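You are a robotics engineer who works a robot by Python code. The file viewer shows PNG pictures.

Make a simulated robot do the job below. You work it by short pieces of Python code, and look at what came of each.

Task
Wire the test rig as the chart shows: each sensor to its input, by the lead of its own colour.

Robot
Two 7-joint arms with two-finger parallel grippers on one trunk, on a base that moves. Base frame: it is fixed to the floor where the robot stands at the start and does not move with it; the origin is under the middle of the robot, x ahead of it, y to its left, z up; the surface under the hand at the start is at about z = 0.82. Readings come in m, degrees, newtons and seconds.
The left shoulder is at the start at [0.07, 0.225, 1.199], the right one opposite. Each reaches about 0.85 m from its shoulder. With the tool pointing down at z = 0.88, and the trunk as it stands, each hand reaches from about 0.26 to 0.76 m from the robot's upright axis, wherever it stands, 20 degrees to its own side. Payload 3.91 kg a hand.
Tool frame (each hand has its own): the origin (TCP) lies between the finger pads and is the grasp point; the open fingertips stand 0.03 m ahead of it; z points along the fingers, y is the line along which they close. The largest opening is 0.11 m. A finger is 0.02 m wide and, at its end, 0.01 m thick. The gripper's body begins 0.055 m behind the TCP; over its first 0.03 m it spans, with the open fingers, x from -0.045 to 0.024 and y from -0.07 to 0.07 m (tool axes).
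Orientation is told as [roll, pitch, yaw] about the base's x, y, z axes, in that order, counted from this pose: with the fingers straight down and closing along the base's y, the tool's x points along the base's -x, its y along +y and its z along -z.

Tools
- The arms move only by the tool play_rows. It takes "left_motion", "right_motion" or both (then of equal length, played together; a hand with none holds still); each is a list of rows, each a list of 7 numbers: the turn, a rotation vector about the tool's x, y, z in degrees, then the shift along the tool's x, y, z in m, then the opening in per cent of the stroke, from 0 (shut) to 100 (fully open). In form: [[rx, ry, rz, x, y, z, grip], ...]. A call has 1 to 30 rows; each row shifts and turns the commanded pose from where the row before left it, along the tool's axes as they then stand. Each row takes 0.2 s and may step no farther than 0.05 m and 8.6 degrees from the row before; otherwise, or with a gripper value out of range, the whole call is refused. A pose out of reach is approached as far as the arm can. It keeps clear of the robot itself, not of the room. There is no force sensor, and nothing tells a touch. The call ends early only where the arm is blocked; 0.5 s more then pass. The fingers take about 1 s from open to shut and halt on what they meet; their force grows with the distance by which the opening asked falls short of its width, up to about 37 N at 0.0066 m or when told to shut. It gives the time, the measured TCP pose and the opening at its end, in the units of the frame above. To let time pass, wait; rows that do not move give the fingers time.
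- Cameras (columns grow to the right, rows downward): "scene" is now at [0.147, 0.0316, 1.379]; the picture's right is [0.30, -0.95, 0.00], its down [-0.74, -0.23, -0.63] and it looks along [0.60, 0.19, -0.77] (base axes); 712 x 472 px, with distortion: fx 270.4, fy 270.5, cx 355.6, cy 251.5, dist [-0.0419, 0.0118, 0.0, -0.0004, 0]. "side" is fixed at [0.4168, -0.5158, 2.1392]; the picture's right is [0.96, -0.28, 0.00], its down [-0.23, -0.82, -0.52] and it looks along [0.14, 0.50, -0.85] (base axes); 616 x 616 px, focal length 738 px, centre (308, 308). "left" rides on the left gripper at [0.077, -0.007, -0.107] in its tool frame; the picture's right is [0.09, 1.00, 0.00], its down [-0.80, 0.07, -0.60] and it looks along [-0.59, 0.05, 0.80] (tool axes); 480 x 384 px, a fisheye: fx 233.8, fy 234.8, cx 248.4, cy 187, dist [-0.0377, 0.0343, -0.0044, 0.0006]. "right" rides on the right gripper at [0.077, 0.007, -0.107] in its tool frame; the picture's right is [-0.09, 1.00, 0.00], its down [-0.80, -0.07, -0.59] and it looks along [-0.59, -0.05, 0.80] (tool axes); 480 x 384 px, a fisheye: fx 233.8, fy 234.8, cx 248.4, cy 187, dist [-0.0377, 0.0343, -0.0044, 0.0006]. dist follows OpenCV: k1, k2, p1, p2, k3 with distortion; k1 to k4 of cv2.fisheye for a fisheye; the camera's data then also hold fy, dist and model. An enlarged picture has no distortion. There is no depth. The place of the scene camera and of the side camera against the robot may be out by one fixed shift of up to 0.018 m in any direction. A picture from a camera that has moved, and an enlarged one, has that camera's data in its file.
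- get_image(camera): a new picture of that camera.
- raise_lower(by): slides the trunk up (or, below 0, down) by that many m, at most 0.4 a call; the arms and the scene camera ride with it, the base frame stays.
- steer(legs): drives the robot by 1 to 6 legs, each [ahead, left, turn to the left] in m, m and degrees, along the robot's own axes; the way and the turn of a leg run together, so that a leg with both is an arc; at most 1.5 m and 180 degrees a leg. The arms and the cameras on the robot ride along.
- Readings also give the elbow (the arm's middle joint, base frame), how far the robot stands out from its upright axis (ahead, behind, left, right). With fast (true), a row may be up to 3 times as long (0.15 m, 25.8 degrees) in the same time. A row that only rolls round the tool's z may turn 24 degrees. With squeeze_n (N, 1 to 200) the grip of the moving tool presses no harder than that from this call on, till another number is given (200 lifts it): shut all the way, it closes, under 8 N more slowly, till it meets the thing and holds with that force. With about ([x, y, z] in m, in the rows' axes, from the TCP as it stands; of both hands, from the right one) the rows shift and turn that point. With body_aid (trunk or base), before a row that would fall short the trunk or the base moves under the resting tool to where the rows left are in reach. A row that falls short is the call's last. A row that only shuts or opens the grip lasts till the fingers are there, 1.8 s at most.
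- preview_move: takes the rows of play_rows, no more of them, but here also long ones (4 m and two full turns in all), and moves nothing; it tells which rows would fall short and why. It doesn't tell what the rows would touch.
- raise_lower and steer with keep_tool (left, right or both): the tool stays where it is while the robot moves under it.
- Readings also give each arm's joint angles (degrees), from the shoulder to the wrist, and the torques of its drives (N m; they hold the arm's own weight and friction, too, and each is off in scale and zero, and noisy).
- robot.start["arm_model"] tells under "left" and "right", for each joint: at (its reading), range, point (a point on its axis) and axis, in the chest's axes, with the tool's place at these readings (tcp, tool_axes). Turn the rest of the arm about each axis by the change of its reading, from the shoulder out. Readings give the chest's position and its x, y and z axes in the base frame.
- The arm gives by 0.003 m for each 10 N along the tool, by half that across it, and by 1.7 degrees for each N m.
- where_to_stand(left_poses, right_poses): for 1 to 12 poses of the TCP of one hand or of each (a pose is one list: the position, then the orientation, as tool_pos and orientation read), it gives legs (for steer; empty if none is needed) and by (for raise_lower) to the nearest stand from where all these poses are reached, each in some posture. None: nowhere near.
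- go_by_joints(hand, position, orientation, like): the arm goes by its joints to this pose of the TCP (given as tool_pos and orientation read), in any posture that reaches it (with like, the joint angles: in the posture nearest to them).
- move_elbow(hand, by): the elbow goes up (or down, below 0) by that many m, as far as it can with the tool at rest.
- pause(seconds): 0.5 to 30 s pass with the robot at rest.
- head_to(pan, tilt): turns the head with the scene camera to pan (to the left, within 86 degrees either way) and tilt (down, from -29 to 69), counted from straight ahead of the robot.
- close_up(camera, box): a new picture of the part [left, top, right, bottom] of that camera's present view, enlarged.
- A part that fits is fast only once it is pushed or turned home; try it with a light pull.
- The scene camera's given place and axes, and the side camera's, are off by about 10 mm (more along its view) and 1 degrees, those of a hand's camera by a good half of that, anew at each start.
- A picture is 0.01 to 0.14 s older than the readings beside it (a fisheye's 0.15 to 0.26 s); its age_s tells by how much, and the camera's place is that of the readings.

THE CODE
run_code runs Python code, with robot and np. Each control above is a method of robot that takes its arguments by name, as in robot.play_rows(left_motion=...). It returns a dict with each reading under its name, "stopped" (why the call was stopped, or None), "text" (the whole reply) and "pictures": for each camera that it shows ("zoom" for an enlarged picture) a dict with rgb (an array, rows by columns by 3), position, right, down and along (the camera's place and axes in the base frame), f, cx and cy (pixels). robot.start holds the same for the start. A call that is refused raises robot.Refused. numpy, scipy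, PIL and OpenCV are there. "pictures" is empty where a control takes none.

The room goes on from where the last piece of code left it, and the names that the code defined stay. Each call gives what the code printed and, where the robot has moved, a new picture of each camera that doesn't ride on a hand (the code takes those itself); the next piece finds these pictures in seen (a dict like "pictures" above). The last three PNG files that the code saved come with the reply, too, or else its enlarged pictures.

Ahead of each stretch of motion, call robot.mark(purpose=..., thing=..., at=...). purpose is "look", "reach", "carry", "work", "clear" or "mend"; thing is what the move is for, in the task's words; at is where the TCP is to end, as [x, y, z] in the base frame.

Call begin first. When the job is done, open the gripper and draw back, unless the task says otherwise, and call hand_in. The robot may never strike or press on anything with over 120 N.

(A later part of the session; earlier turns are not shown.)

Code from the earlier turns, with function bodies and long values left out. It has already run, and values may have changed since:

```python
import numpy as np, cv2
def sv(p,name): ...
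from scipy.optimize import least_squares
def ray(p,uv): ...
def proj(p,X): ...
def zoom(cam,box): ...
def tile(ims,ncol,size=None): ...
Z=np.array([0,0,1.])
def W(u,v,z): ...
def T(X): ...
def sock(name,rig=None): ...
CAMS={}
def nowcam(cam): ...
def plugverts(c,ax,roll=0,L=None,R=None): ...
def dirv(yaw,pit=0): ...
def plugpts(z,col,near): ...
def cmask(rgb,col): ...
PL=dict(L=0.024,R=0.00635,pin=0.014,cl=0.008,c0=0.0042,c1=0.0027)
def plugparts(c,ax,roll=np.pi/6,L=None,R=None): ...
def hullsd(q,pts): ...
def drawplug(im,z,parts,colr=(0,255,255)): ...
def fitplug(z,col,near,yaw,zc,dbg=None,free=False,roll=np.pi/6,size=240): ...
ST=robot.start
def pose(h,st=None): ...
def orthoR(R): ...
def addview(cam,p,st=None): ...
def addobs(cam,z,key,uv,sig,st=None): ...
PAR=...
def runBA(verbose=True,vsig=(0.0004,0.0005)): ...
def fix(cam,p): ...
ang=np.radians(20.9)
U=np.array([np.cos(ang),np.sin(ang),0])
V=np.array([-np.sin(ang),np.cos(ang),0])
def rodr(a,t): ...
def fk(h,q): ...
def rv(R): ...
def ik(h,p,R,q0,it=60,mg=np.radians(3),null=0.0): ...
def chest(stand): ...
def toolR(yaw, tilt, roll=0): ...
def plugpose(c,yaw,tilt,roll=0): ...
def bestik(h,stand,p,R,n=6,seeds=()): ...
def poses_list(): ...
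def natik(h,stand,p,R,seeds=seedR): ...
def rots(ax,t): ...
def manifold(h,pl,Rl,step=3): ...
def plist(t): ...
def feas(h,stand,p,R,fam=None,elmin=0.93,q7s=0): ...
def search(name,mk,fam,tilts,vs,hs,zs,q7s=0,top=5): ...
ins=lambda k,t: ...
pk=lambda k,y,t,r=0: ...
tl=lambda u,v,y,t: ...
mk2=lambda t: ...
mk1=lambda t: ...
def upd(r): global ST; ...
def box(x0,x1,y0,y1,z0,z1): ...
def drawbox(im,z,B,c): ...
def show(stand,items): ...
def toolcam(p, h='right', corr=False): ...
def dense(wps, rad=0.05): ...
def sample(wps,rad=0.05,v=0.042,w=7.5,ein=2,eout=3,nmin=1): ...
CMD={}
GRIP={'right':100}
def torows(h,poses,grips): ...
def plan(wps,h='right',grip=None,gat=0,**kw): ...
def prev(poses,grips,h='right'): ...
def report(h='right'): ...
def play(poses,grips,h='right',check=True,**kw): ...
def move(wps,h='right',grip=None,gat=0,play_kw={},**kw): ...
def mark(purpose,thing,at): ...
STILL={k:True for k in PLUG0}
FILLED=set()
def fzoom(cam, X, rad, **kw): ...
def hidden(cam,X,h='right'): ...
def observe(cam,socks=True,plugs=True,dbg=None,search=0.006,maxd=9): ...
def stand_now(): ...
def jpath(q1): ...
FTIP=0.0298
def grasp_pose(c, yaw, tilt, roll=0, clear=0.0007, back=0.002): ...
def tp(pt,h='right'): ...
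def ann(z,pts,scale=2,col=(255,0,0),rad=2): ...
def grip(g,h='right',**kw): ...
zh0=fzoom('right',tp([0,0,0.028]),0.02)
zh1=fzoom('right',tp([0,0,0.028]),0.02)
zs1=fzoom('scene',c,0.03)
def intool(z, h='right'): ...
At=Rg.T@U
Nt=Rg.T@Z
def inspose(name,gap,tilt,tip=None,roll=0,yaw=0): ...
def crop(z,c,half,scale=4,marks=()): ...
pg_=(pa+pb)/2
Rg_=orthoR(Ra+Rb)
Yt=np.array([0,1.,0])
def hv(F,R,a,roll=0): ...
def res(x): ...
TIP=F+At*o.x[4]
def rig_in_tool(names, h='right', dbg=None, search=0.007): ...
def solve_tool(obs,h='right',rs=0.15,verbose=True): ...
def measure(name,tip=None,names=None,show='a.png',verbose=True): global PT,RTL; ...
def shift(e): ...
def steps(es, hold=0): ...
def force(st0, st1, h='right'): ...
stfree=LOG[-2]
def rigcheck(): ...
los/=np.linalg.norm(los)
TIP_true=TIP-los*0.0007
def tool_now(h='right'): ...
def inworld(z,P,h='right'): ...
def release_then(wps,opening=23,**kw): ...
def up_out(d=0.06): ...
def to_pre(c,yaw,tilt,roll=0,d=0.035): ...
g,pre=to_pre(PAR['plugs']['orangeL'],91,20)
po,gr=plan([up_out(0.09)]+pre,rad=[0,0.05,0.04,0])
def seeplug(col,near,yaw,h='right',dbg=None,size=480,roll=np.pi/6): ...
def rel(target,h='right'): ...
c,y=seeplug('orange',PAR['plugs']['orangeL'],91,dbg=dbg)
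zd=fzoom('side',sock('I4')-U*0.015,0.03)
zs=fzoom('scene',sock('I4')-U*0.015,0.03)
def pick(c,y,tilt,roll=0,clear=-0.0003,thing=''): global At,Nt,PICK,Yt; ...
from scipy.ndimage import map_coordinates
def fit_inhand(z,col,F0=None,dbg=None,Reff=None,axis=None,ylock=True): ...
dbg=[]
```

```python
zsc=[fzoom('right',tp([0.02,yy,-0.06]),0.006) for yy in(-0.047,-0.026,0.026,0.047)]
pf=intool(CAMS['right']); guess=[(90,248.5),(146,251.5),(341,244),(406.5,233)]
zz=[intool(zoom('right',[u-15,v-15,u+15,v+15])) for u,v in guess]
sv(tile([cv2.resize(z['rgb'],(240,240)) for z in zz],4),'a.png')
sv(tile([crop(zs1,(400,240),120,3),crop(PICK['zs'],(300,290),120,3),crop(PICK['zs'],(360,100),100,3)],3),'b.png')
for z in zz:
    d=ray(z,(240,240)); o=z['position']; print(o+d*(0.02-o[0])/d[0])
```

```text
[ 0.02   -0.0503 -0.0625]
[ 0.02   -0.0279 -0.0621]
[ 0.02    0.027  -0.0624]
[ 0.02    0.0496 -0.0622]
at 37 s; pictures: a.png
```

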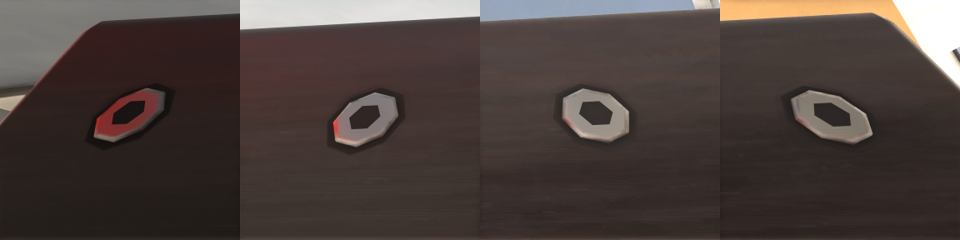

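View /workdir/runs/start0/b.png

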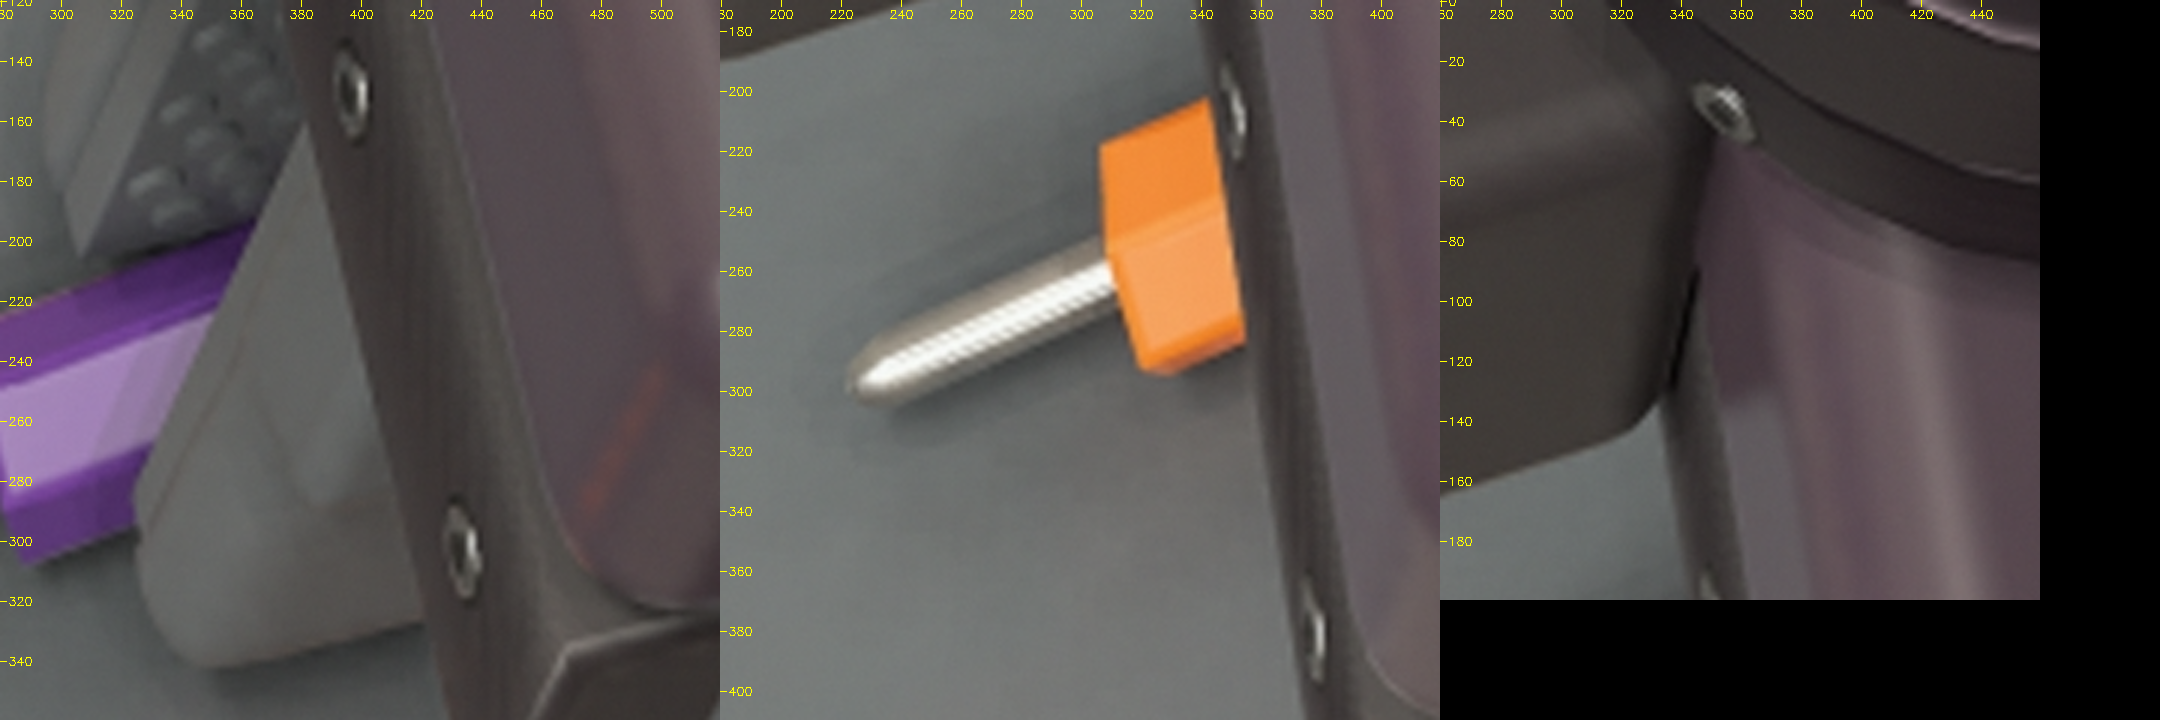

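```python
o_=pf['position']; dS=[ray(z,(240,240)) for z in zz]
def screw(i,xs):
    q=o_+dS[i]*(xs-o_[0])/dS[i][0]; return q*np.array([-1,1,1])
def r1(x): return np.r_[(proj(zs1,pg_+np.array([screw(2,x[0]),screw(3,x[0]),TIP_true])@Rg_.T)+x[1:3]-np.array([(396.5,151.5),(434,304.5),(188.5,301.5)])).ravel()]
o=least_squares(r1,[0.02,0,0],x_scale=[1e-3,1,1]); print(o.x,o.fun.round(1)); XS=o.x[0]; print(screw(2,XS),screw(3,XS))
def los_tip(tip,height):
    oc=intool(CAMS['right'])['position']; d=tip-oc; return oc+d*((np.array([0,0,FTIP])@Nt+height-oc@Nt)/(d@Nt))
tip0=fit_inhand(PICK['z1'],'orange'); P_,R_=PICK['P']
def r2(x): return (proj(PICK['zs'],P_+np.array([screw(2,XS),screw(3,XS),los_tip(tip0,x[0])])@R_.T)+x[1:3]-np.array([(350.5,206.5),(377.5,381.5),(223,297.5)])).ravel()
o=least_squares(r2,[0.001,0,0],x_scale=[1e-3,1,1]); print(o.x,o.fun.round(1)); TIP=los_tip(tip0,o.x[0]); print('ahead',(TIP-[0,0,FTIP])@At)
t1=inspose('I9',0.009,20); p0,R0_=CMD['right']
wps=[(p0+Z*0.13+U*0.02-V*0.02,R0_),(W(0.52,-0.25,1.06),toolR(35,20)),(t1[0]-U*0.07+Z*0.08,t1[1]),(t1[0]-U*0.02,t1[1]),t1]
po,gr=plan(wps,rad=[0,0.08,0.15,0.06,0.02,0],eout=4); print(len(po),prev(po,gr))
```

```text
[0.0234 2.4347 1.9427] [-1.1 -0.6 -1.3  2.6  2.3 -2. ]
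[-0.0234  0.0255 -0.065 ] [-0.0234  0.0465 -0.0648]
in hand: ahead 33.56 side -0.24 height -1.75 roll -6 rms 0.048
[ 0.0007 -2.9678  5.9507] [-0.1 -0.6 -0.1  0.3  0.2  0.3]
ahead 0.030104326981019384
24 right hand would fall short: row 6 (row 6: joint 3, 4 at its end (1 is at the shoulder); short by 0.01 m and 2.0 degrees; another posture of the arm reaches the last pose; with body_aid the robot looks for a place from which the rows are in reach)
at 37 s; pictures: scene, side
```

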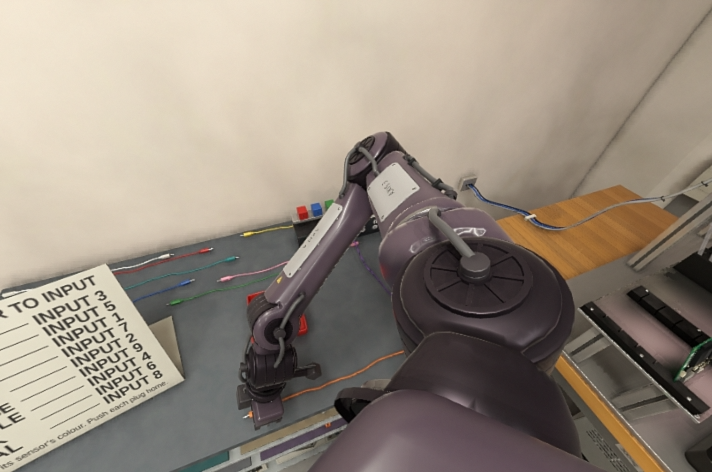

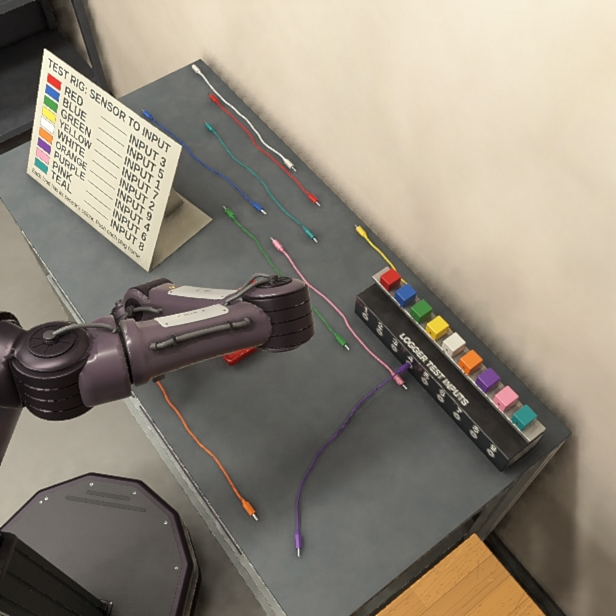

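```python
wps=[(p0+Z*0.09+U*0.04,R0_),(W(0.60,-0.03,1.0),toolR(50,20)),(W(0.66,-0.33,0.99),toolR(5,20)),(t1[0]-U*0.035+Z*0.02,t1[1]),t1]
po,gr=plan(wps,rad=[0,0.06,0.15,0.12,0.03,0],eout=4); print(len(po),prev(po,gr))
mark('carry','orange lead to input 9',t1[0]); play(po,gr); stfree=ST
e=measure('I9')
```

```text
24 every row is in reach
["right joints allow a turn about the tool's z of: [140.0, -300.0]"]
t 43.0 tcp [ 0.7094 -0.4522  0.8787] grip 0.0107 read-cmd [ 2.  -1.8  0.9] cam-cmd [ 1.5 -0.2 -1.3] rot [0.13 0.19 0.07]
  q [105.8, 101.9, -146.1, 51.1, -33.1, 19.6, 99.2] el [ 0.38 -0.36  1.27] chest z 1.3001 tq [1.78, -6.03, 4.58, -3.33, 0.67, 0.07, -0.05]
seen ['I5', 'I6', 'I7', 'I8'] res mrad [0.12 0.12 0.24 0.11] dp [ 0.  -0.3  0.9] dr [ 0.08 -0.01 -0.  ]
I9 tip-socket (in,left,up) mm [-7.3  -1.19  0.59] axis yaw -0.01 pitch -0.18 seen-cmd [ 1.79 -1.25  0.72]
at 43 s; pictures: scene, side, a.png
```

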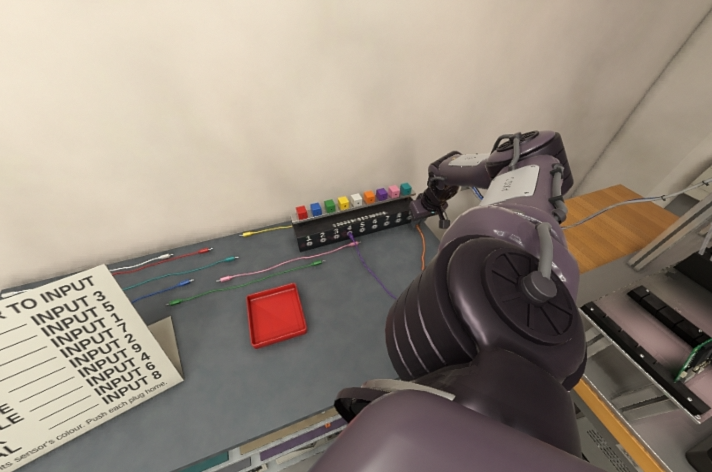

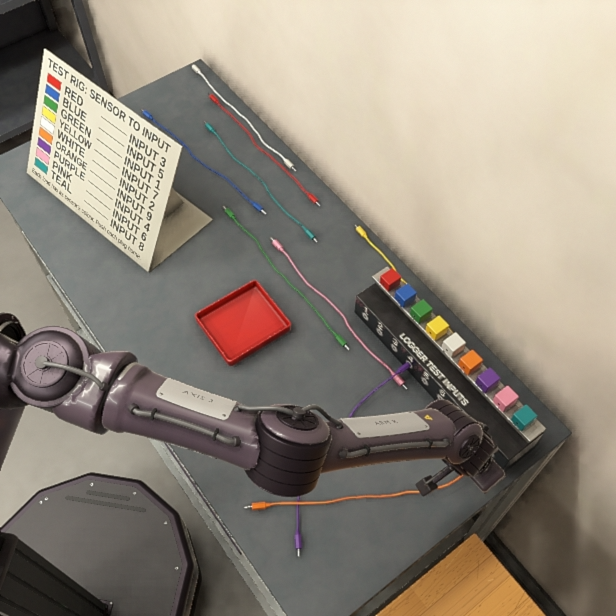

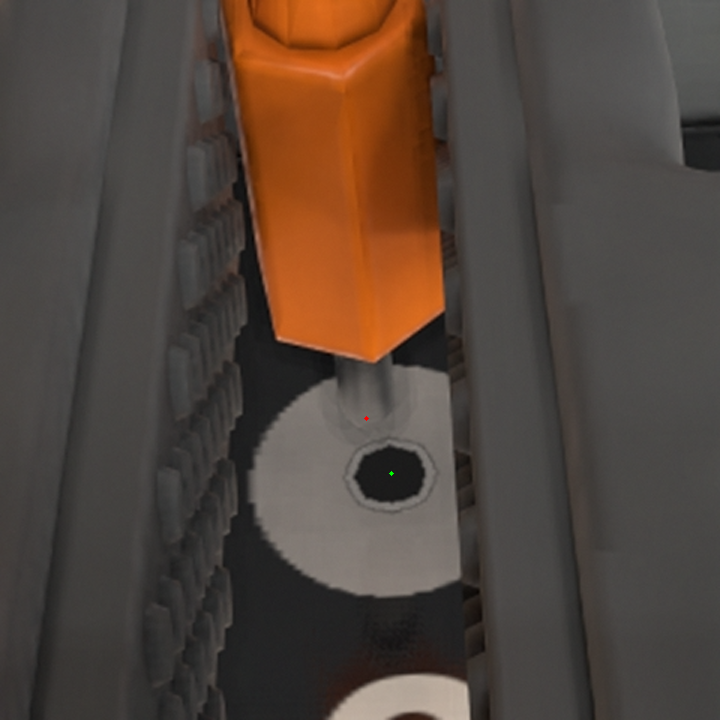

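```python
def mouth(name,e,col,gap=0.001):
    global stfree
    mark('work','%s plug into %s'%(col,sname(name)),shift([0.014-e[0],-e[1],-e[2]])[0])
    d=-gap-e[0]; play(*steps([[d*0.45,-e[1],-e[2]],[d*0.85,-e[1],-e[2]],[d,-e[1],-e[2]]],hold=1)); stfree=ST
    return measure(name)
COLS=['red','blue','green','yellow','white','orange','purple','pink','teal']
def sname(n): return 'input '+n[1] if n[0]=='I' else 'the %s sensor'%COLS[int(n[1])-1]
e=mouth('I9',e,'orange')
```

```text
["right joints allow a turn about the tool's z of: [70.0, -290.0]"]
t 43.9 tcp [ 0.7153 -0.4526  0.877 ] grip 0.0107 read-cmd [ 1.7 -3.4 -0.2] cam-cmd [ 1.4 -2.2 -0.7] rot [ 0.12  0.14 -0.  ]
  q [99.9, 98.5, -147.5, 50.4, -27.3, 23.0, 106.0] el [ 0.39 -0.35  1.28] chest z 1.3001 tq [1.44, -3.27, 4.91, -3.4, 0.75, -0.19, 0.01]
seen ['I5', 'I6', 'I7', 'I8'] res mrad [0.18 0.12 0.18 0.12] dp [-0.3  1.   1. ] dr [ 0.17 -0.02 -0.02]
I9 tip-socket (in,left,up) mm [-1.6  -0.58 -0.18] axis yaw -0.06 pitch -0.20 seen-cmd [ 1.2  -1.84  0.55]
at 44 s; pictures: scene, side, a.png
```

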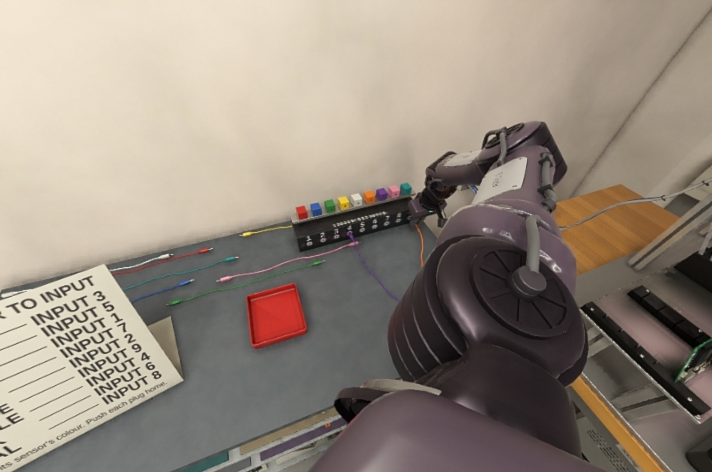

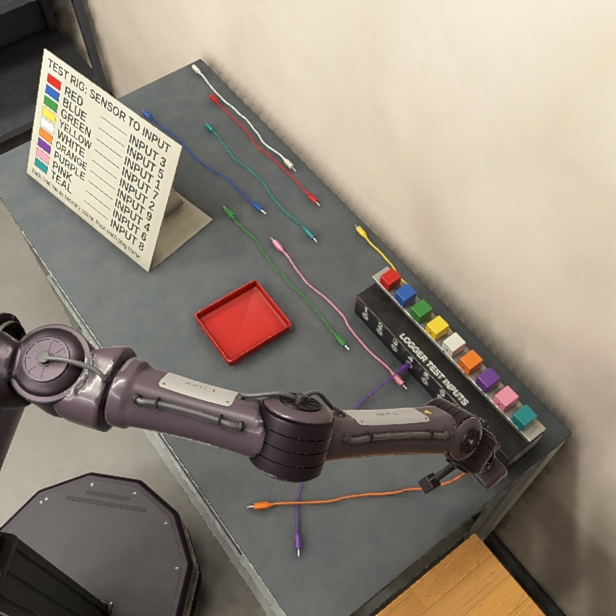

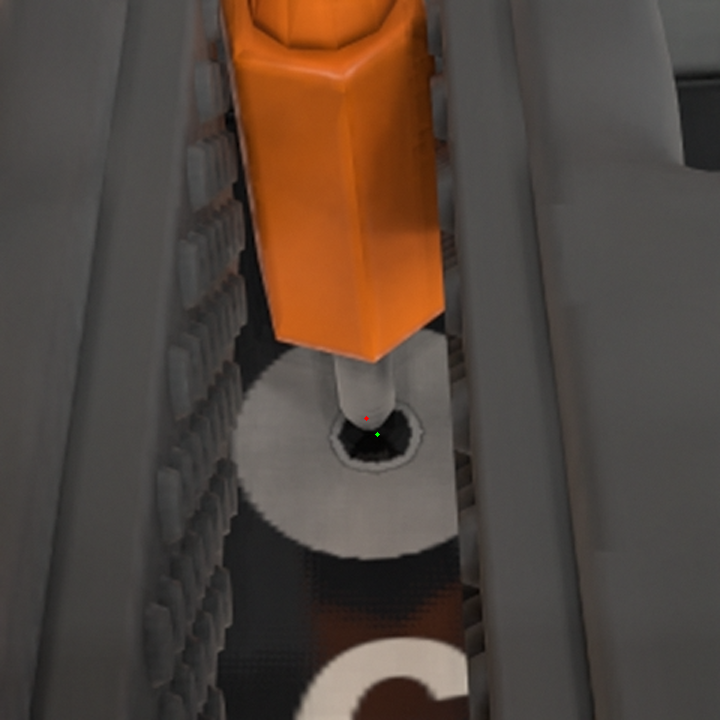

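```python
def press(name,e,col,gain=0.9,over=0.009):
    cl,cu=-e[1]*gain,-e[2]*gain; d=-e[0]
    play(*steps([[d*0.3,cl,cu],[d+0.0005,cl,cu],[d+0.003,cl,cu],[d+0.006,cl,cu]]))
    e1=measure(name,show=None,verbose=False); print('force',force(stfree,ST))
    if e1[0]<0.0018:
        measure(name,verbose=False); print('NOT ENTERED'); return e1,False
    tot=0.008+over
    play(*steps([[tot*k,0,0] for k in(0.25,0.5,0.7,0.87,1)],hold=1))
    e2=measure(name,verbose=False); print('force',force(stfree,ST)); return e2,True
def pull(name,col,back=0.0135):
    mark('work','%s plug in %s, light pull'%(col,sname(name)),shift([-back,0,0])[0])
    play(*steps([[-back*k,0,0] for k in(0.45,0.8,1)],hold=2))
    e=measure(name,verbose=False); print('force',force(stfree,ST)); return e
e2,ok=press('I9',e,'orange')
if ok and e2[0]>0.0128: e3=pull('I9','orange')
```

```text
["right joints allow a turn about the tool's z of: [60.0, -290.0]"]
t 45.1 tcp [ 0.7218 -0.4519  0.8778] grip 0.0107 read-cmd [ 0.5 -3.3  0.5] cam-cmd [-0.7 -1.1  0.1] rot [ 0.25  0.46 -0.21]
  q [93.9, 95.3, -147.6, 49.1, -22.4, 25.9, 112.1] el [ 0.4  -0.34  1.28] chest z 1.3001 tq [2.92, -2.43, 5.37, -4.27, 1.51, -0.35, -0.07]
I9 tip-socket (in,left,up) mm [ 4.3  -0.13 -0.1 ] axis yaw -0.08 pitch -0.43 seen-cmd [-0.39 -1.89  0.63]
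force [ 1.5 -0.2  2.8]
["right joints allow a turn about the tool's z of: [50.0, -290.0]"]
t 46.3 tcp [ 0.7325 -0.45    0.8777] grip 0.0107 read-cmd [-5.8 -1.4  0.4] cam-cmd [-5.3 -1.1 -0.7] rot [ 0.22  1.3  -0.15]
  q [82.8, 89.5, -147.9, 44.9, -12.8, 31.4, 123.7] el [ 0.42 -0.32  1.28] chest z 1.3001 tq [7.51, -0.36, 7.56, -8.95, 3.24, -2.05, -0.07]
I9 tip-socket (in,left,up) mm [14.09 -0.25 -0.29] axis yaw -0.11 pitch -1.30 seen-cmd [-7.18 -2.03  1.05]
force [ 7.6 -2.1 12.8]
["right joints allow a turn about the tool's z of: [60.0, -290.0]"]
t 47.4 tcp [ 0.7304 -0.451   0.8768] grip 0.0107 read-cmd [ 5.6 -2.4 -0.5] cam-cmd [ 6.2 -3.3 -0.3] rot [-0.07 -0.14 -0.17]
  q [85.4, 93.5, -143.1, 48.6, -18.1, 26.7, 116.6] el [ 0.41 -0.33  1.28] chest z 1.3 tq [1.81, 1.88, 3.0, -2.31, -0.17, 1.06, -0.13]
I9 tip-socket (in,left,up) mm [14.32 -0.07 -0.23] axis yaw -0.13 pitch 0.17 seen-cmd [ 5.84 -1.66  0.07]
force [-11.4   3.   11.1]
at 47 s; pictures: scene, side, a.png
```

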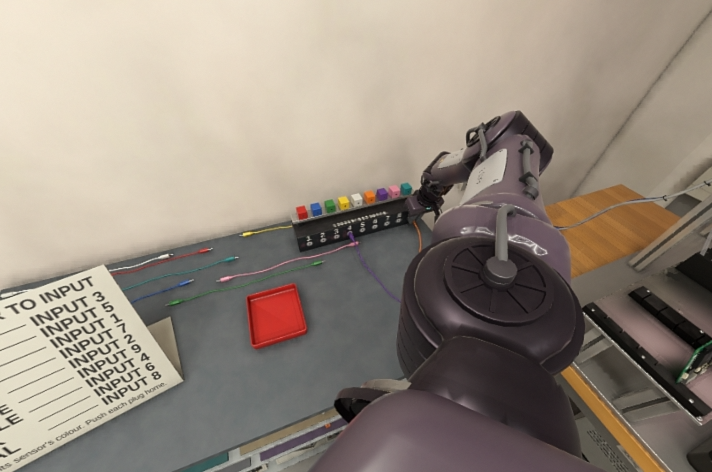

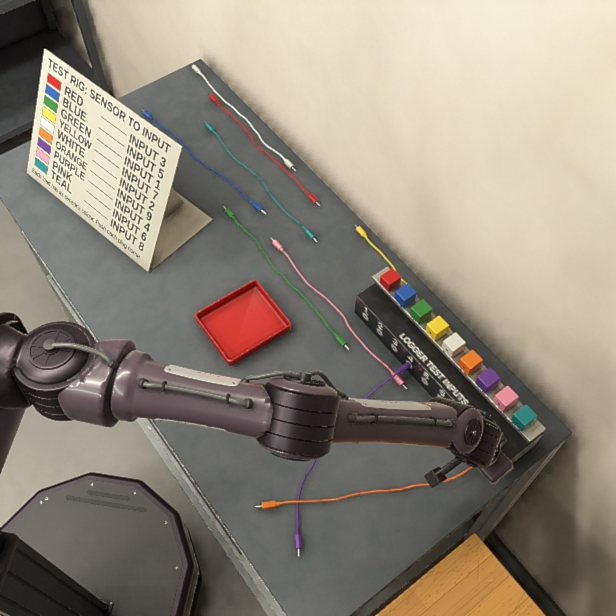

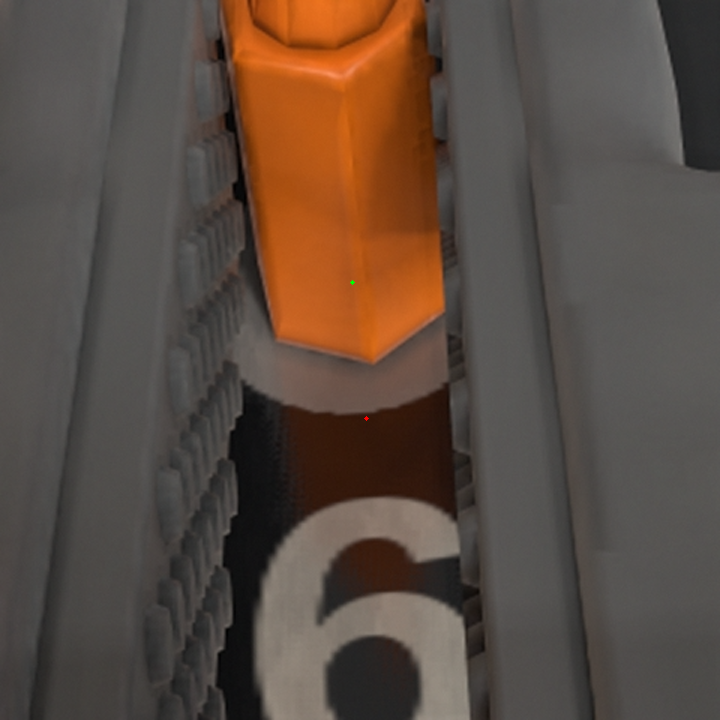

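```python
FILLED.add('I9')
mark('clear','orange plug in input 9',up_out()[0]); grip(23)
g,pre=to_pre(PAR['plugs']['greenR'],-90,20)
po,gr=plan([up_out(0.09)]+pre,rad=[0,0.05,0.04,0]); print(len(po),prev(po,gr))
st=stand_now()
def listman(pr,step=12,st=None):
    c,Rc=chest(st or stand_now()); Q,el=manifold('right',Rc.T@(pr[0]-c),Rc.T@pr[1],step=step)
    for q,e in zip(np.degrees(Q).round(0),T(el@Rc.T+c).round(2)): print(q,e)
listman(pre[-1]); print(); listman(up_out(0.09))
```

```text
t 48.4 tcp [ 0.7269 -0.4503  0.8789] grip 0.0256 read-cmd [ 2.1 -1.7  1.6] cam-cmd [ 1.5 -0.5  1.2] rot [-0.09  0.07  0.03]
  q [85.5, 93.9, -142.4, 49.1, -19.0, 26.5, 115.5] el [ 0.41 -0.34  1.29] chest z 1.3004 tq [1.89, 1.02, 3.12, -4.72, 0.63, -0.01, 0.0]
18 right hand would fall short: row 10, 11, 12, 13, 14, 15, 16, 18 (row 10: joint 3, 7 at its end (1 is at the shoulder); short by 0.008 m and 2.0 degrees; another posture of the arm reaches the last pose; with body_aid the robot looks for a place from which the rows are in reach)
[  91.   51. -132.   62.  -70.    8. -123.] [ 0.51 -0.14  1.29]
[ 98.   8. 141.  73.  24.  34. -51.] [0.46 0.05 1.33]
[ 92.   4. 129.  71.  40.  30. -39.] [0.45 0.07 1.3 ]
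[ 84.   0. 115.  67.  55.  22. -27.] [0.43 0.08 1.26]
[ 73.  -2.  97.  61.  70.   8. -15.] [0.42 0.08 1.21]
[  24.   32.  -11.   62.   70. -109.   57.] [ 0.4  -0.14  1.07]
[  20.   30.   -5.   67.   55. -107.   69.] [ 0.39 -0.15  1.06]
[  17.   29.    1.   71.   40. -105.   81.] [ 0.38 -0.15  1.06]
[  15.   27.    7.   73.   24. -104.   93.] [ 0.37 -0.15  1.05]
[  15.   25.   13.   75.    8. -104.  105.] [ 0.36 -0.15  1.04]
[  15.   24.   18.   75.   -8. -104.  117.] [ 0.36 -0.15  1.04]
[  17.   23.   22.   73.  -24. -104.  129.] [ 0.36 -0.14  1.04]
[  19.   22.   26.   71.  -40. -105.  141.] [ 0.37 -0.13  1.05]
[  22.   21.   30.   67.  -55. -107.  153.] [ 0.38 -0.12  1.05]
[  26.   21.   33.   61.  -70. -109.  165.] [ 0.39 -0.11  1.06]

[ 103.   58.  112.   62.   59.    2. -171.] [ 0.49 -0.21  1.33]
[  85.   55.  108.   58.   69.  -14. -159.] [ 0.5  -0.19  1.28]
[  66.   51.  100.   54.   77.  -34. -147.] [ 0.49 -0.18  1.23]
[  49.   47.   90.   53.   80.  -56. -135.] [ 0.47 -0.19  1.18]
[  37.   44.   82.   54.   77.  -72. -123.] [ 0.45 -0.19  1.14]
[  29.   42.   78.   58.   70.  -81. -111.] [ 0.43 -0.2   1.12]
[ 24.  39.  77.  62.  61. -86. -99.] [ 0.42 -0.2   1.1 ]
[ 21.  37.  78.  65.  49. -88. -87.] [ 0.41 -0.2   1.09]
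[ 19.  35.  80.  68.  36. -90. -75.] [ 0.4  -0.2   1.08]
[ 17.  33.  82.  71.  22. -90. -63.] [ 0.39 -0.2   1.07]
[ 16.  33.  85.  72.   8. -91. -51.] [ 0.38 -0.2   1.07]
[ 16.  33.  87.  72.  -6. -91. -39.] [ 0.38 -0.2   1.07]
[ 15.  33.  90.  71. -21. -90. -27.] [ 0.38 -0.2   1.07]
[ 14.  35.  92.  69. -34. -90. -15.] [ 0.38 -0.21  1.07]
[ 12.  37.  93.  66. -47. -89.  -3.] [ 0.38 -0.23  1.08]
[ 10.  40.  94.  62. -59. -86.   9.] [ 0.38 -0.24  1.09]
[  5.  43.  93.  58. -69. -82.  21.] [ 0.37 -0.26  1.09]
[ -2.  46.  89.  54. -77. -74.  33.] [ 0.37 -0.29  1.11]
[-14.  50.  82.  53. -80. -58.  45.] [ 0.35 -0.32  1.13]
[-31.  55.  73.  54. -77. -37.  57.] [ 0.33 -0.35  1.16]
[-51.  60.  68.  58. -70. -16.  69.] [ 0.33 -0.38  1.21]
[158.  66. 107.  71.  21.  24. 153.] [ 0.44 -0.29  1.39]
[140.  64. 110.  69.  34.  19. 165.] [ 0.46 -0.26  1.38]
[166. 130. -98.  53. -80. -58.  45.] [ 0.35 -0.32  1.13]
[ 149.  125. -107.   54.  -77.  -37.   57.] [ 0.33 -0.35  1.16]
[ 129.  120. -112.   58.  -70.  -16.   69.] [ 0.33 -0.38  1.21]
[ 107.  115. -113.   62.  -61.    0.   81.] [ 0.33 -0.39  1.26]
[  84.  112. -108.   65.  -49.   11.   93.] [ 0.34 -0.39  1.3 ]
[  60.  111. -100.   68.  -36.   19.  105.] [ 0.35 -0.38  1.34]
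[ 38. 111. -92.  71. -22.  23. 117.] [ 0.37 -0.36  1.37]
[ 16. 111. -85.  72.  -8.  26. 129.] [ 0.39 -0.34  1.39]
[ -3. 113. -78.  72.   6.  26. 141.] [ 0.41 -0.32  1.4 ]
[-22. 114. -73.  71.  21.  24. 153.] [ 0.44 -0.29  1.39]
[-40. 116. -70.  69.  34.  19. 165.] [ 0.46 -0.26  1.38]
at 48 s; pictures: scene, side
```

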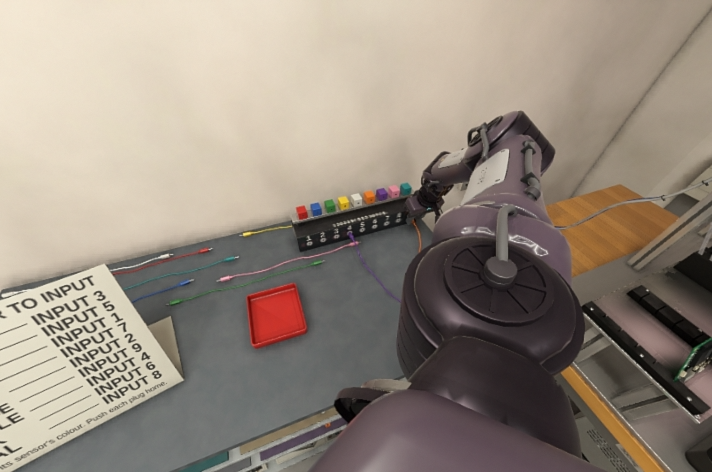

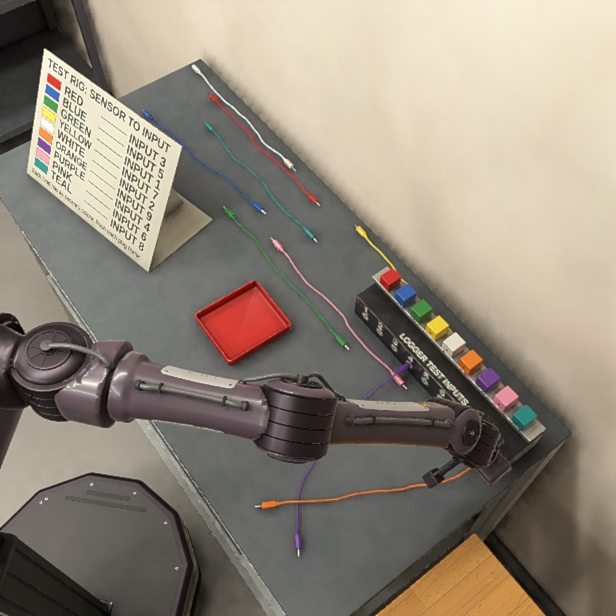

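```python
mid=(W(0.665,-0.09,0.975),toolR(-20,20))
mark('reach','green lead',g[0])
po,gr=plan([up_out(0.09),mid],rad=[0,0.06,0]); print(len(po),prev(po,gr)); play(po,gr)
listman(mid,step=16)
```

```text
13 every row is in reach
["right joints allow a turn about the tool's z of: [0.0, -330.0]"]
t 51.9 tcp [ 0.6674 -0.0915  0.9763] grip 0.0256 read-cmd [ 2.4 -1.5  1.3] cam-cmd [ 2.  -1.7  0.9] rot [-0.01  0.06  0.15]
  q [82.5, 87.0, -95.7, 100.7, -72.3, -22.4, 166.2] el [ 0.44 -0.3   1.3 ] chest z 1.3016 tq [8.08, 1.93, 8.14, 0.74, 0.29, -0.3, 0.01]
[ 124.    9.  142.  107.   14.    4. -139.] [0.43 0.02 1.46]
[ 107.   -7.  123.  106.   39.   -2. -123.] [0.4  0.1  1.38]
[  81.  -16.   95.  102.   65.  -17. -107.] [0.37 0.13 1.25]
[   1.   32.    9.  101.   69. -106.  -11.] [ 0.34 -0.21  1.05]
[  -0.   23.   19.  105.   43. -101.    5.] [ 0.31 -0.19  1.03]
[  -0.   17.   27.  107.   18. -100.   21.] [ 0.29 -0.17  1.02]
[  3.  12.  35. 108.  -7. -99.  37.] [ 0.28 -0.15  1.01]
[   7.    9.   42.  106.  -33. -101.   53.] [ 0.29 -0.12  1.01]
[  14.    6.   49.  103.  -58. -104.   69.] [ 0.3  -0.09  1.02]
[ 26.  84. -36. 100. -77. -26. 165.] [ 0.44 -0.3   1.27]
[ -35.  130.  -10.  106.  -37.   -1. -171.] [ 0.46 -0.2   1.44]
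at 52 s; pictures: scene, side
```

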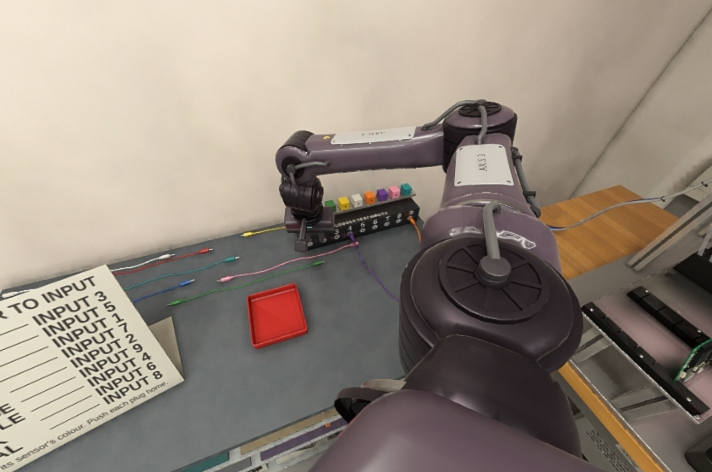

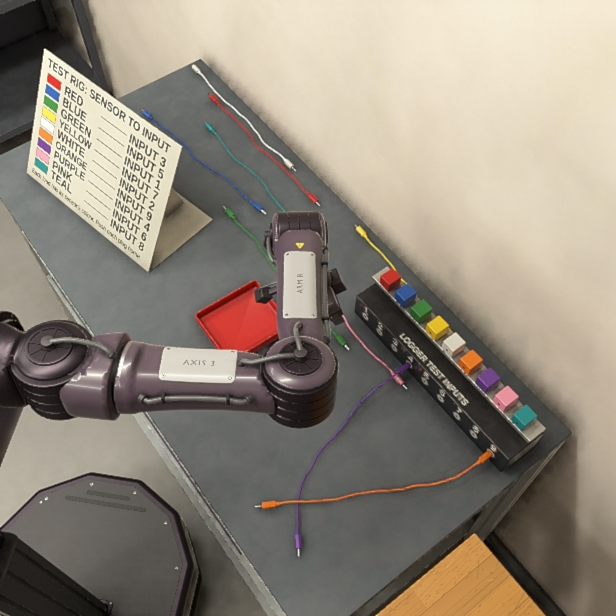

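```python
def jpath(q1,n=11):
    c,Rc=chest(stand_now()); q0=np.radians(ST['right_joint angles']); o=[]
    for t in np.linspace(0,1,n):
        x,R,Ps,_=fk('right',q0+(np.radians(q1)-q0)*t); o.append(np.r_[T(c+Rc@(x+R[:,2]*0.03)),T(c+Rc@Ps[5]),T(c+Rc@Ps[3])])
    print(np.array(o).round(2))
hi_=(pre[0][0]+Z*0.02,pre[0][1]); print(T(hi_[0])); listman(hi_,step=24)
jpath([15,25,13,80,8,-108,105]); jpath([20,21,26,75,-45,-110,145])
for tt in (30,40,50):
    print(tt); listman((W(0.70,-0.09,0.94),toolR(0,tt)),step=24)
```

```text
[ 0.6922 -0.0545  0.9521]
[ 101.   52. -133.   67.  -78.    9. -123.] [ 0.51 -0.14  1.33]
[106.   4. 137.  80.  28.  38. -51.] [0.44 0.06 1.37]
[ 89.  -4. 109.  72.  63.  23. -27.] [0.42 0.1  1.29]
[  18.   31.    4.   80.   25. -115.   93.] [ 0.39 -0.16  1.06]
[  19.   24.   19.   81.  -10. -114.  117.] [ 0.37 -0.13  1.05]
[[ 0.68 -0.1   0.95  0.61 -0.07  1.16  0.44 -0.3   1.29]
 [ 0.73 -0.02  0.99  0.62 -0.02  1.17  0.46 -0.28  1.29]
 [ 0.77  0.06  1.03  0.62  0.03  1.19  0.47 -0.25  1.27]
 [ 0.79  0.12  1.07  0.62  0.08  1.2   0.48 -0.23  1.25]
 [ 0.8   0.15  1.1   0.62  0.11  1.22  0.48 -0.21  1.22]
 [ 0.82  0.16  1.12  0.62  0.13  1.22  0.48 -0.19  1.19]
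 [ 0.82  0.14  1.12  0.63  0.14  1.23  0.47 -0.17  1.16]
 [ 0.82  0.1   1.09  0.65  0.13  1.22  0.45 -0.16  1.13]
 [ 0.8   0.05  1.03  0.67  0.1   1.19  0.43 -0.15  1.1 ]
 [ 0.76 -0.01  0.96  0.68  0.06  1.15  0.4  -0.15  1.07]
 [ 0.69 -0.06  0.89  0.69  0.01  1.1   0.36 -0.15  1.05]]
[[ 0.68 -0.1   0.95  0.61 -0.07  1.16  0.44 -0.3   1.29]
 [ 0.73 -0.03  0.99  0.62 -0.02  1.18  0.46 -0.28  1.29]
 [ 0.76  0.04  1.03  0.62  0.03  1.2   0.48 -0.25  1.27]
 [ 0.78  0.09  1.07  0.62  0.07  1.22  0.48 -0.22  1.25]
 [ 0.8   0.12  1.1   0.62  0.1   1.24  0.49 -0.2   1.23]
 [ 0.81  0.13  1.12  0.63  0.12  1.25  0.48 -0.18  1.2 ]
 [ 0.81  0.12  1.11  0.64  0.12  1.25  0.47 -0.16  1.17]
 [ 0.81  0.09  1.08  0.65  0.11  1.23  0.46 -0.14  1.13]
 [ 0.8   0.04  1.03  0.67  0.09  1.2   0.43 -0.13  1.1 ]
 [ 0.76 -0.01  0.96  0.68  0.06  1.16  0.4  -0.12  1.07]
 [ 0.69 -0.07  0.89  0.68  0.01  1.09  0.37 -0.12  1.05]]
30
[ 107.    3.  133.  102.   28.  -17. -147.] [0.44 0.06 1.38]
[  81.  -13.  105.  100.   49.  -30. -123.] [0.38 0.12 1.25]
[ 50. -15.  71.  97.  64. -49. -99.] [0.33 0.09 1.12]
[ 27.  -7.  48.  97.  65. -66. -75.] [0.3  0.01 1.04]
[ 15.  -1.  38.  99.  53. -75. -51.] [ 0.28 -0.05  1.02]
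[  8.   3.  36. 102.  33. -78. -27.] [ 0.27 -0.09  1.01]
[  4.   5.  38. 103.   9. -79.  -3.] [ 0.26 -0.12  1.01]
[  1.   8.  41. 103. -16. -79.  21.] [ 0.26 -0.14  1.01]
[ -0.  14.  42. 101. -39. -77.  45.] [ 0.28 -0.16  1.01]
[ -2.  23.  39.  99. -58. -73.  69.] [ 0.3  -0.2   1.03]
[ -8.  38.  30.  97. -66. -62.  93.] [ 0.33 -0.26  1.07]
[-18.  63.  16.  98. -61. -44. 117.] [ 0.38 -0.32  1.17]
[-32.  94.   4. 101. -44. -26. 141.] [ 0.44 -0.31  1.31]
[-41. 124. -12. 103. -21. -15. 165.] [ 0.47 -0.21  1.41]
40
[ 109.    5.  140.  106.   15.  -29. -147.] [0.44 0.06 1.38]
[  88.  -13.  119.  106.   29.  -36. -123.] [0.38 0.13 1.28]
[ 63. -23.  93. 105.  38. -44. -99.] [0.32 0.13 1.17]
[ 38. -21.  68. 105.  40. -53. -75.] [0.28 0.08 1.08]
[ 20. -15.  52. 105.  34. -60. -51.] [0.25 0.01 1.03]
[  8.  -7.  43. 106.  23. -65. -27.] [ 0.23 -0.06  1.01]
[ -0.   0.  38. 107.   8. -67.  -3.] [ 0.23 -0.11  1.  ]
[ -7.   9.  36. 107.  -8. -67.  21.] [ 0.24 -0.17  1.01]
[-13.  19.  33. 106. -23. -65.  45.] [ 0.25 -0.22  1.02]
[-18.  32.  29. 105. -34. -61.  69.] [ 0.28 -0.28  1.06]
[-25.  50.  23. 105. -39. -54.  93.] [ 0.33 -0.33  1.12]
[-36.  71.  18. 105. -38. -45. 117.] [ 0.38 -0.35  1.22]
[-21.  97. -15. 106. -29. -36. 141.] [ 0.44 -0.31  1.33]
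[-43. 124. -13. 106. -16. -29. 165.] [ 0.47 -0.21  1.41]
50
[  96.   -8.  135.  108.    5.  -42. -123.] [0.4  0.11 1.32]
[ 77. -22. 116. 108.   9. -44. -99.] [0.34 0.15 1.23]
[ 10. -17.  51. 108.  11. -51. -27.] [ 0.21 -0.02  1.02]
[ -4.  -4.  39. 108.   7. -53.  -3.] [ 0.2  -0.11  1.  ]
[-15.  11.  30. 108.   2. -54.  21.] [ 0.21 -0.2   1.01]
[-23.  27.  24. 108.  -3. -54.  45.] [ 0.25 -0.28  1.05]
[-31.  44.  19. 108.  -8. -53.  69.] [ 0.29 -0.33  1.11]
[-39.  62.  16. 108. -11. -51.  93.] [ 0.35 -0.36  1.18]
[-59.  82.  24. 108. -13. -49. 117.] [ 0.4  -0.34  1.27]
[-35. 104. -13. 108. -12. -46. 141.] [ 0.45 -0.29  1.34]
[-49. 125. -13. 108.  -9. -44. 165.] [ 0.48 -0.19  1.4 ]
at 52 s; pictures: none, as the robot has not moved
```

```python
mid=(W(0.695,-0.085,0.935),toolR(-5,35)); listman(mid,step=24)
po,gr=plan([mid],ein=1,eout=1); play(po,gr)
r=upd(robot.move_elbow(hand='right',by=-0.28)); print(r['text'].split('\n')[0]); report()
g,pre=to_pre(PAR['plugs']['greenR'],-90,15)
po,gr=plan([(g[0]-g[1][:,2]*0.06,g[1]),pre[1]],rad=[0,0.02,0]); print(len(po),prev(po,gr))
```

```text
[ 113.    9.  145.  105.   10.  -20. -147.] [0.45 0.04 1.4 ]
[  92.  -12.  122.  104.   30.  -26. -123.] [0.39 0.13 1.3 ]
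[ 64. -22.  91. 103.  46. -38. -99.] [0.33 0.13 1.18]
[ 36. -18.  61. 101.  53. -52. -75.] [0.28 0.07 1.07]
[ 18.  -9.  42. 102.  51. -63. -51.] [ 0.26 -0.02  1.02]
[  7.  -1.  34. 103.  39. -70. -27.] [ 0.25 -0.08  1.01]
[ -1.   5.  32. 105.  21. -73.  -3.] [ 0.25 -0.13  1.  ]
[ -5.  11.  32. 105.   0. -74.  21.] [ 0.25 -0.17  1.01]
[ -9.  18.  32. 105. -21. -73.  45.] [ 0.26 -0.2   1.02]
[-11.  27.  31. 103. -39. -70.  69.] [ 0.29 -0.24  1.04]
[-14.  40.  25. 102. -51. -63.  93.] [ 0.32 -0.28  1.08]
[-19.  60.  15. 101. -53. -52. 117.] [ 0.37 -0.32  1.16]
[ -9.  86. -15. 103. -46. -38. 141.] [ 0.43 -0.32  1.27]
[ -53.  145.  -18.  105.  -11.  -20. -171.] [ 0.48 -0.1   1.43]
[-43. 116.  -3. 104. -30. -27. 165.] [ 0.47 -0.24  1.38]
["right joints allow a turn about the tool's z of: [20.0, -310.0]"]
t 53.2 tcp [ 0.6965 -0.0876  0.9355] grip 0.0256 read-cmd [ 1.5 -2.6  0.5] cam-cmd [1.8 0.  1.2] rot [-0.09  0.23 -0.02]
  q [74.7, 88.9, -101.7, 102.7, -43.9, -35.9, 144.1] el [ 0.43 -0.31  1.29] chest z 1.3016 tq [7.17, 3.52, 7.91, 1.31, 0.62, -0.29, -0.16]
t: 56.8
t 56.8 tcp [ 0.6931 -0.0659  0.9344] grip 0.0256 read-cmd [-1.9 19.1 -0.6] cam-cmd [-1.6 20.8 -0.7] rot [0.9  0.59 2.01]
  q [-16.7, 68.5, 6.2, 101.8, -52.2, -46.6, 125.2] el [ 0.39 -0.32  1.19] chest z 1.2993 tq [16.37, 15.39, 1.07, 4.41, 1.12, 0.11, 0.31]
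15 every row is in reach
at 57 s; pictures: scene, side
```

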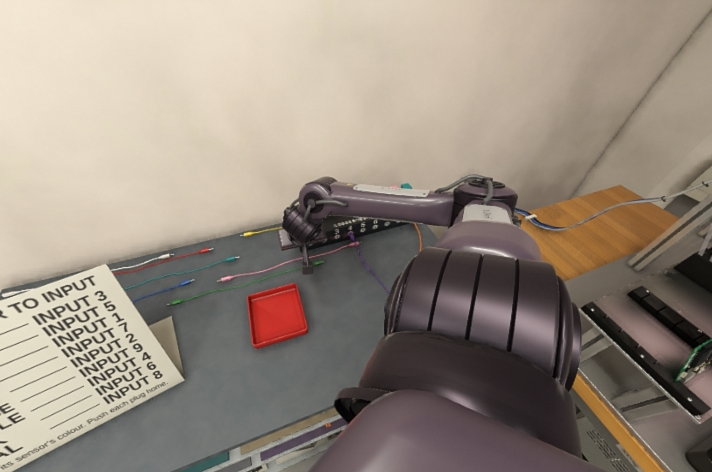

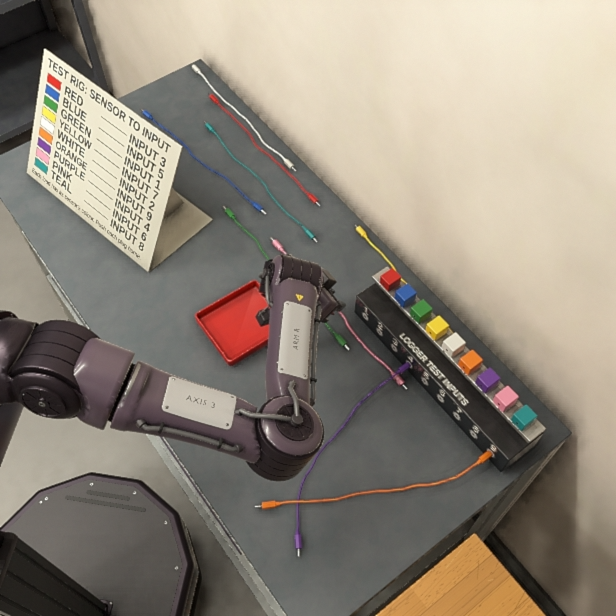

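```python
print(r['text']); print(r['stopped'])
c1=robot.get_image(camera='right'); print(T(toolcam(c1['pictures']['right'])[0])); print(c1['text'])
```

```text
t: 56.8
left_tool_pos: [-0.2212, 0.4613, 1.3051]
left_orientation: [-0.1, 0.1, 65.0]
left_grip_width: 0.11
left_joint angles: [16.9, 144.0, 0.4, 115.0, -83.7, 55.8, 109.9]
left_joint torques: [5.24, 7.2, 4.83, -4.31, 0.04, -0.07, 0.08]
left_elbow: [-0.3563, 0.1876, 1.5413]
right_tool_pos: [0.671, 0.1857, 0.9344]
right_orientation: [1.1, -34.4, 17.4]
right_grip_width: 0.0256
right_joint angles: [-16.7, 68.5, 6.2, 101.8, -52.2, -46.6, 125.2]
right_joint torques: [16.37, 15.39, 1.07, 4.41, 1.12, 0.11, 0.31]
right_elbow: [0.4833, -0.1625, 1.1941]
right hand out of reach, approached as far as the arm can: row 1
trunk travel left (down, up): [-0.795, 0.145]
robot x, y, heading: [-0.001, 0.0017, 65.0]
stands out: [0.487, 0.265, 0.475, 0.573]
chest position: [0.0024, 0.0042, 1.2993]
chest axes: [[0.4244, 0.9055, -0.003], [-0.9055, 0.4244, 0.0003], [0.0016, 0.0026, 1.0]]
head pan, tilt: [-65.0, 47.0]
None
[ 0.6934 -0.0642  0.9343]
taken
at 57 s; pictures: none, as the robot has not moved
```

```python
def resync():
    nowcam('right'); CMD['right']=tool_now()
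resync()
po,gr=plan([(g[0]-g[1][:,2]*0.06,g[1]),pre[1]],rad=[0,0.02,0]); print(len(po)); mark('reach','green lead',g[0]); play(po,gr)
dbg=[]; c,y=seeplug('green',PAR['plugs']['greenR'],-90,dbg=dbg); sv(dbg[0],'a.png')
```

```text
15
["right joints allow a turn about the tool's z of: [130.0, -100.0]"]
t 61.4 tcp [ 0.6958 -0.1002  0.8869] grip 0.0256 read-cmd [  3.7 -23.2   0.9] cam-cmd [  2.  -20.3   0.8] rot [-0.99 -0.4  -2.11]
  q [12.7, 22.8, 25.0, 77.4, -4.8, -102.9, 109.9] el [ 0.35 -0.15  1.04] chest z 1.2999 tq [10.06, 9.57, 2.13, 8.61, 0.17, 0.1, -0.05]
plug [ 0.6927 -0.0951  0.8268] yaw -90.7 fit 0.18 off [0.5 0.7 0. ]
at 61 s; pictures: scene, side, a.png
```

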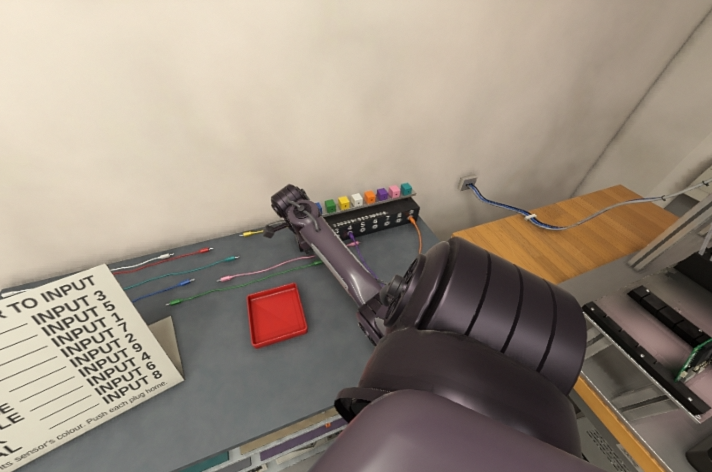

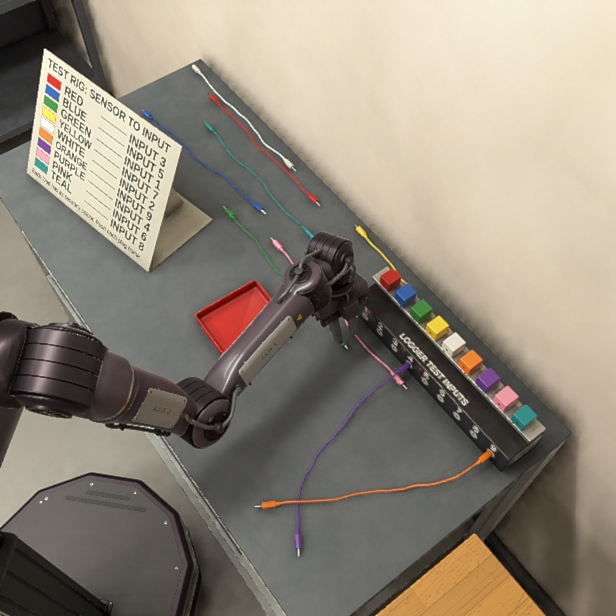

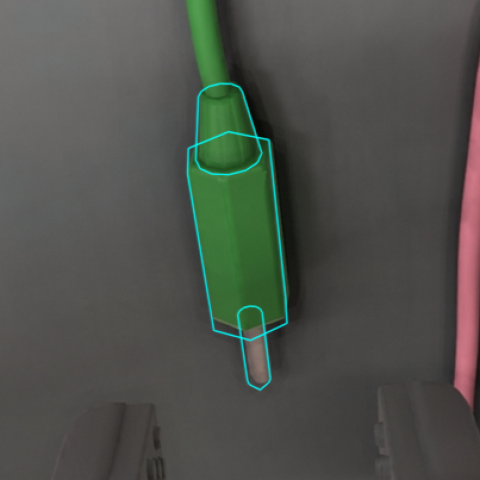

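```python
resync(); PL['L']=0.0232
pick(c,y,15,thing='green lead'); STILL['greenR']=STILL['greenL']=False
nowcam('side'); zd=fzoom('side',c+dirv(np.radians(y)+ang)*0.008,0.03); PICK['zd']=zd
def hdef(tilt): return 0.0043-0.01*np.sin(np.radians(tilt))
tip0=fit_inhand(PICK['z1'],'green'); TIP=los_tip(tip0,hdef(15)); print('ahead',(TIP-[0,0,FTIP])@At)
P_,R_=PICK['P']; f=PAR['fin']; w=PICK['w']
pts=[P_+R_@np.array([a*f[3],s*(w/2+f[2]),f[1]]) for a in(-1,1) for s in(-1,1)]+[P_+R_@TIP]
sv(tile([ann(zd,pts,1.5),ann(PICK['zs'],pts,1.4)],2),'b.png')
```

```text
["right joints allow a turn about the tool's z of: [140.0, -130.0]"]
t 62.5 tcp [ 0.6926 -0.0851  0.8505] grip 0.0256 read-cmd [-0.2  0.3 -1.4] cam-cmd [ 0.4  2.1 -0.5] rot [ 0.01 -0.22 -0.33]
  q [13.1, 21.5, 23.0, 72.6, -3.9, -97.7, 110.3] el [ 0.35 -0.14  1.04] chest z 1.2999 tq [10.35, 8.31, 2.24, 8.27, 0.33, 0.01, 0.04]
t 63.3 tcp [ 0.6923 -0.085   0.8508] grip 0.0109 read-cmd [-0.4  0.4 -1.1] cam-cmd [ 0.1  2.2 -0.1] rot [-0.01 -0.2  -0.32]
  q [13.1, 21.5, 23.0, 72.8, -3.9, -97.8, 110.3] el [ 0.35 -0.14  1.04] chest z 1.2999 tq [10.48, 8.68, 1.92, 8.57, 0.28, -0.03, -0.05]
in hand: ahead 32.49 side -0.25 height 0.20 roll 8 rms 0.031
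ahead 0.030624675643822815
at 63 s; pictures: scene, side, a.png, b.png
```

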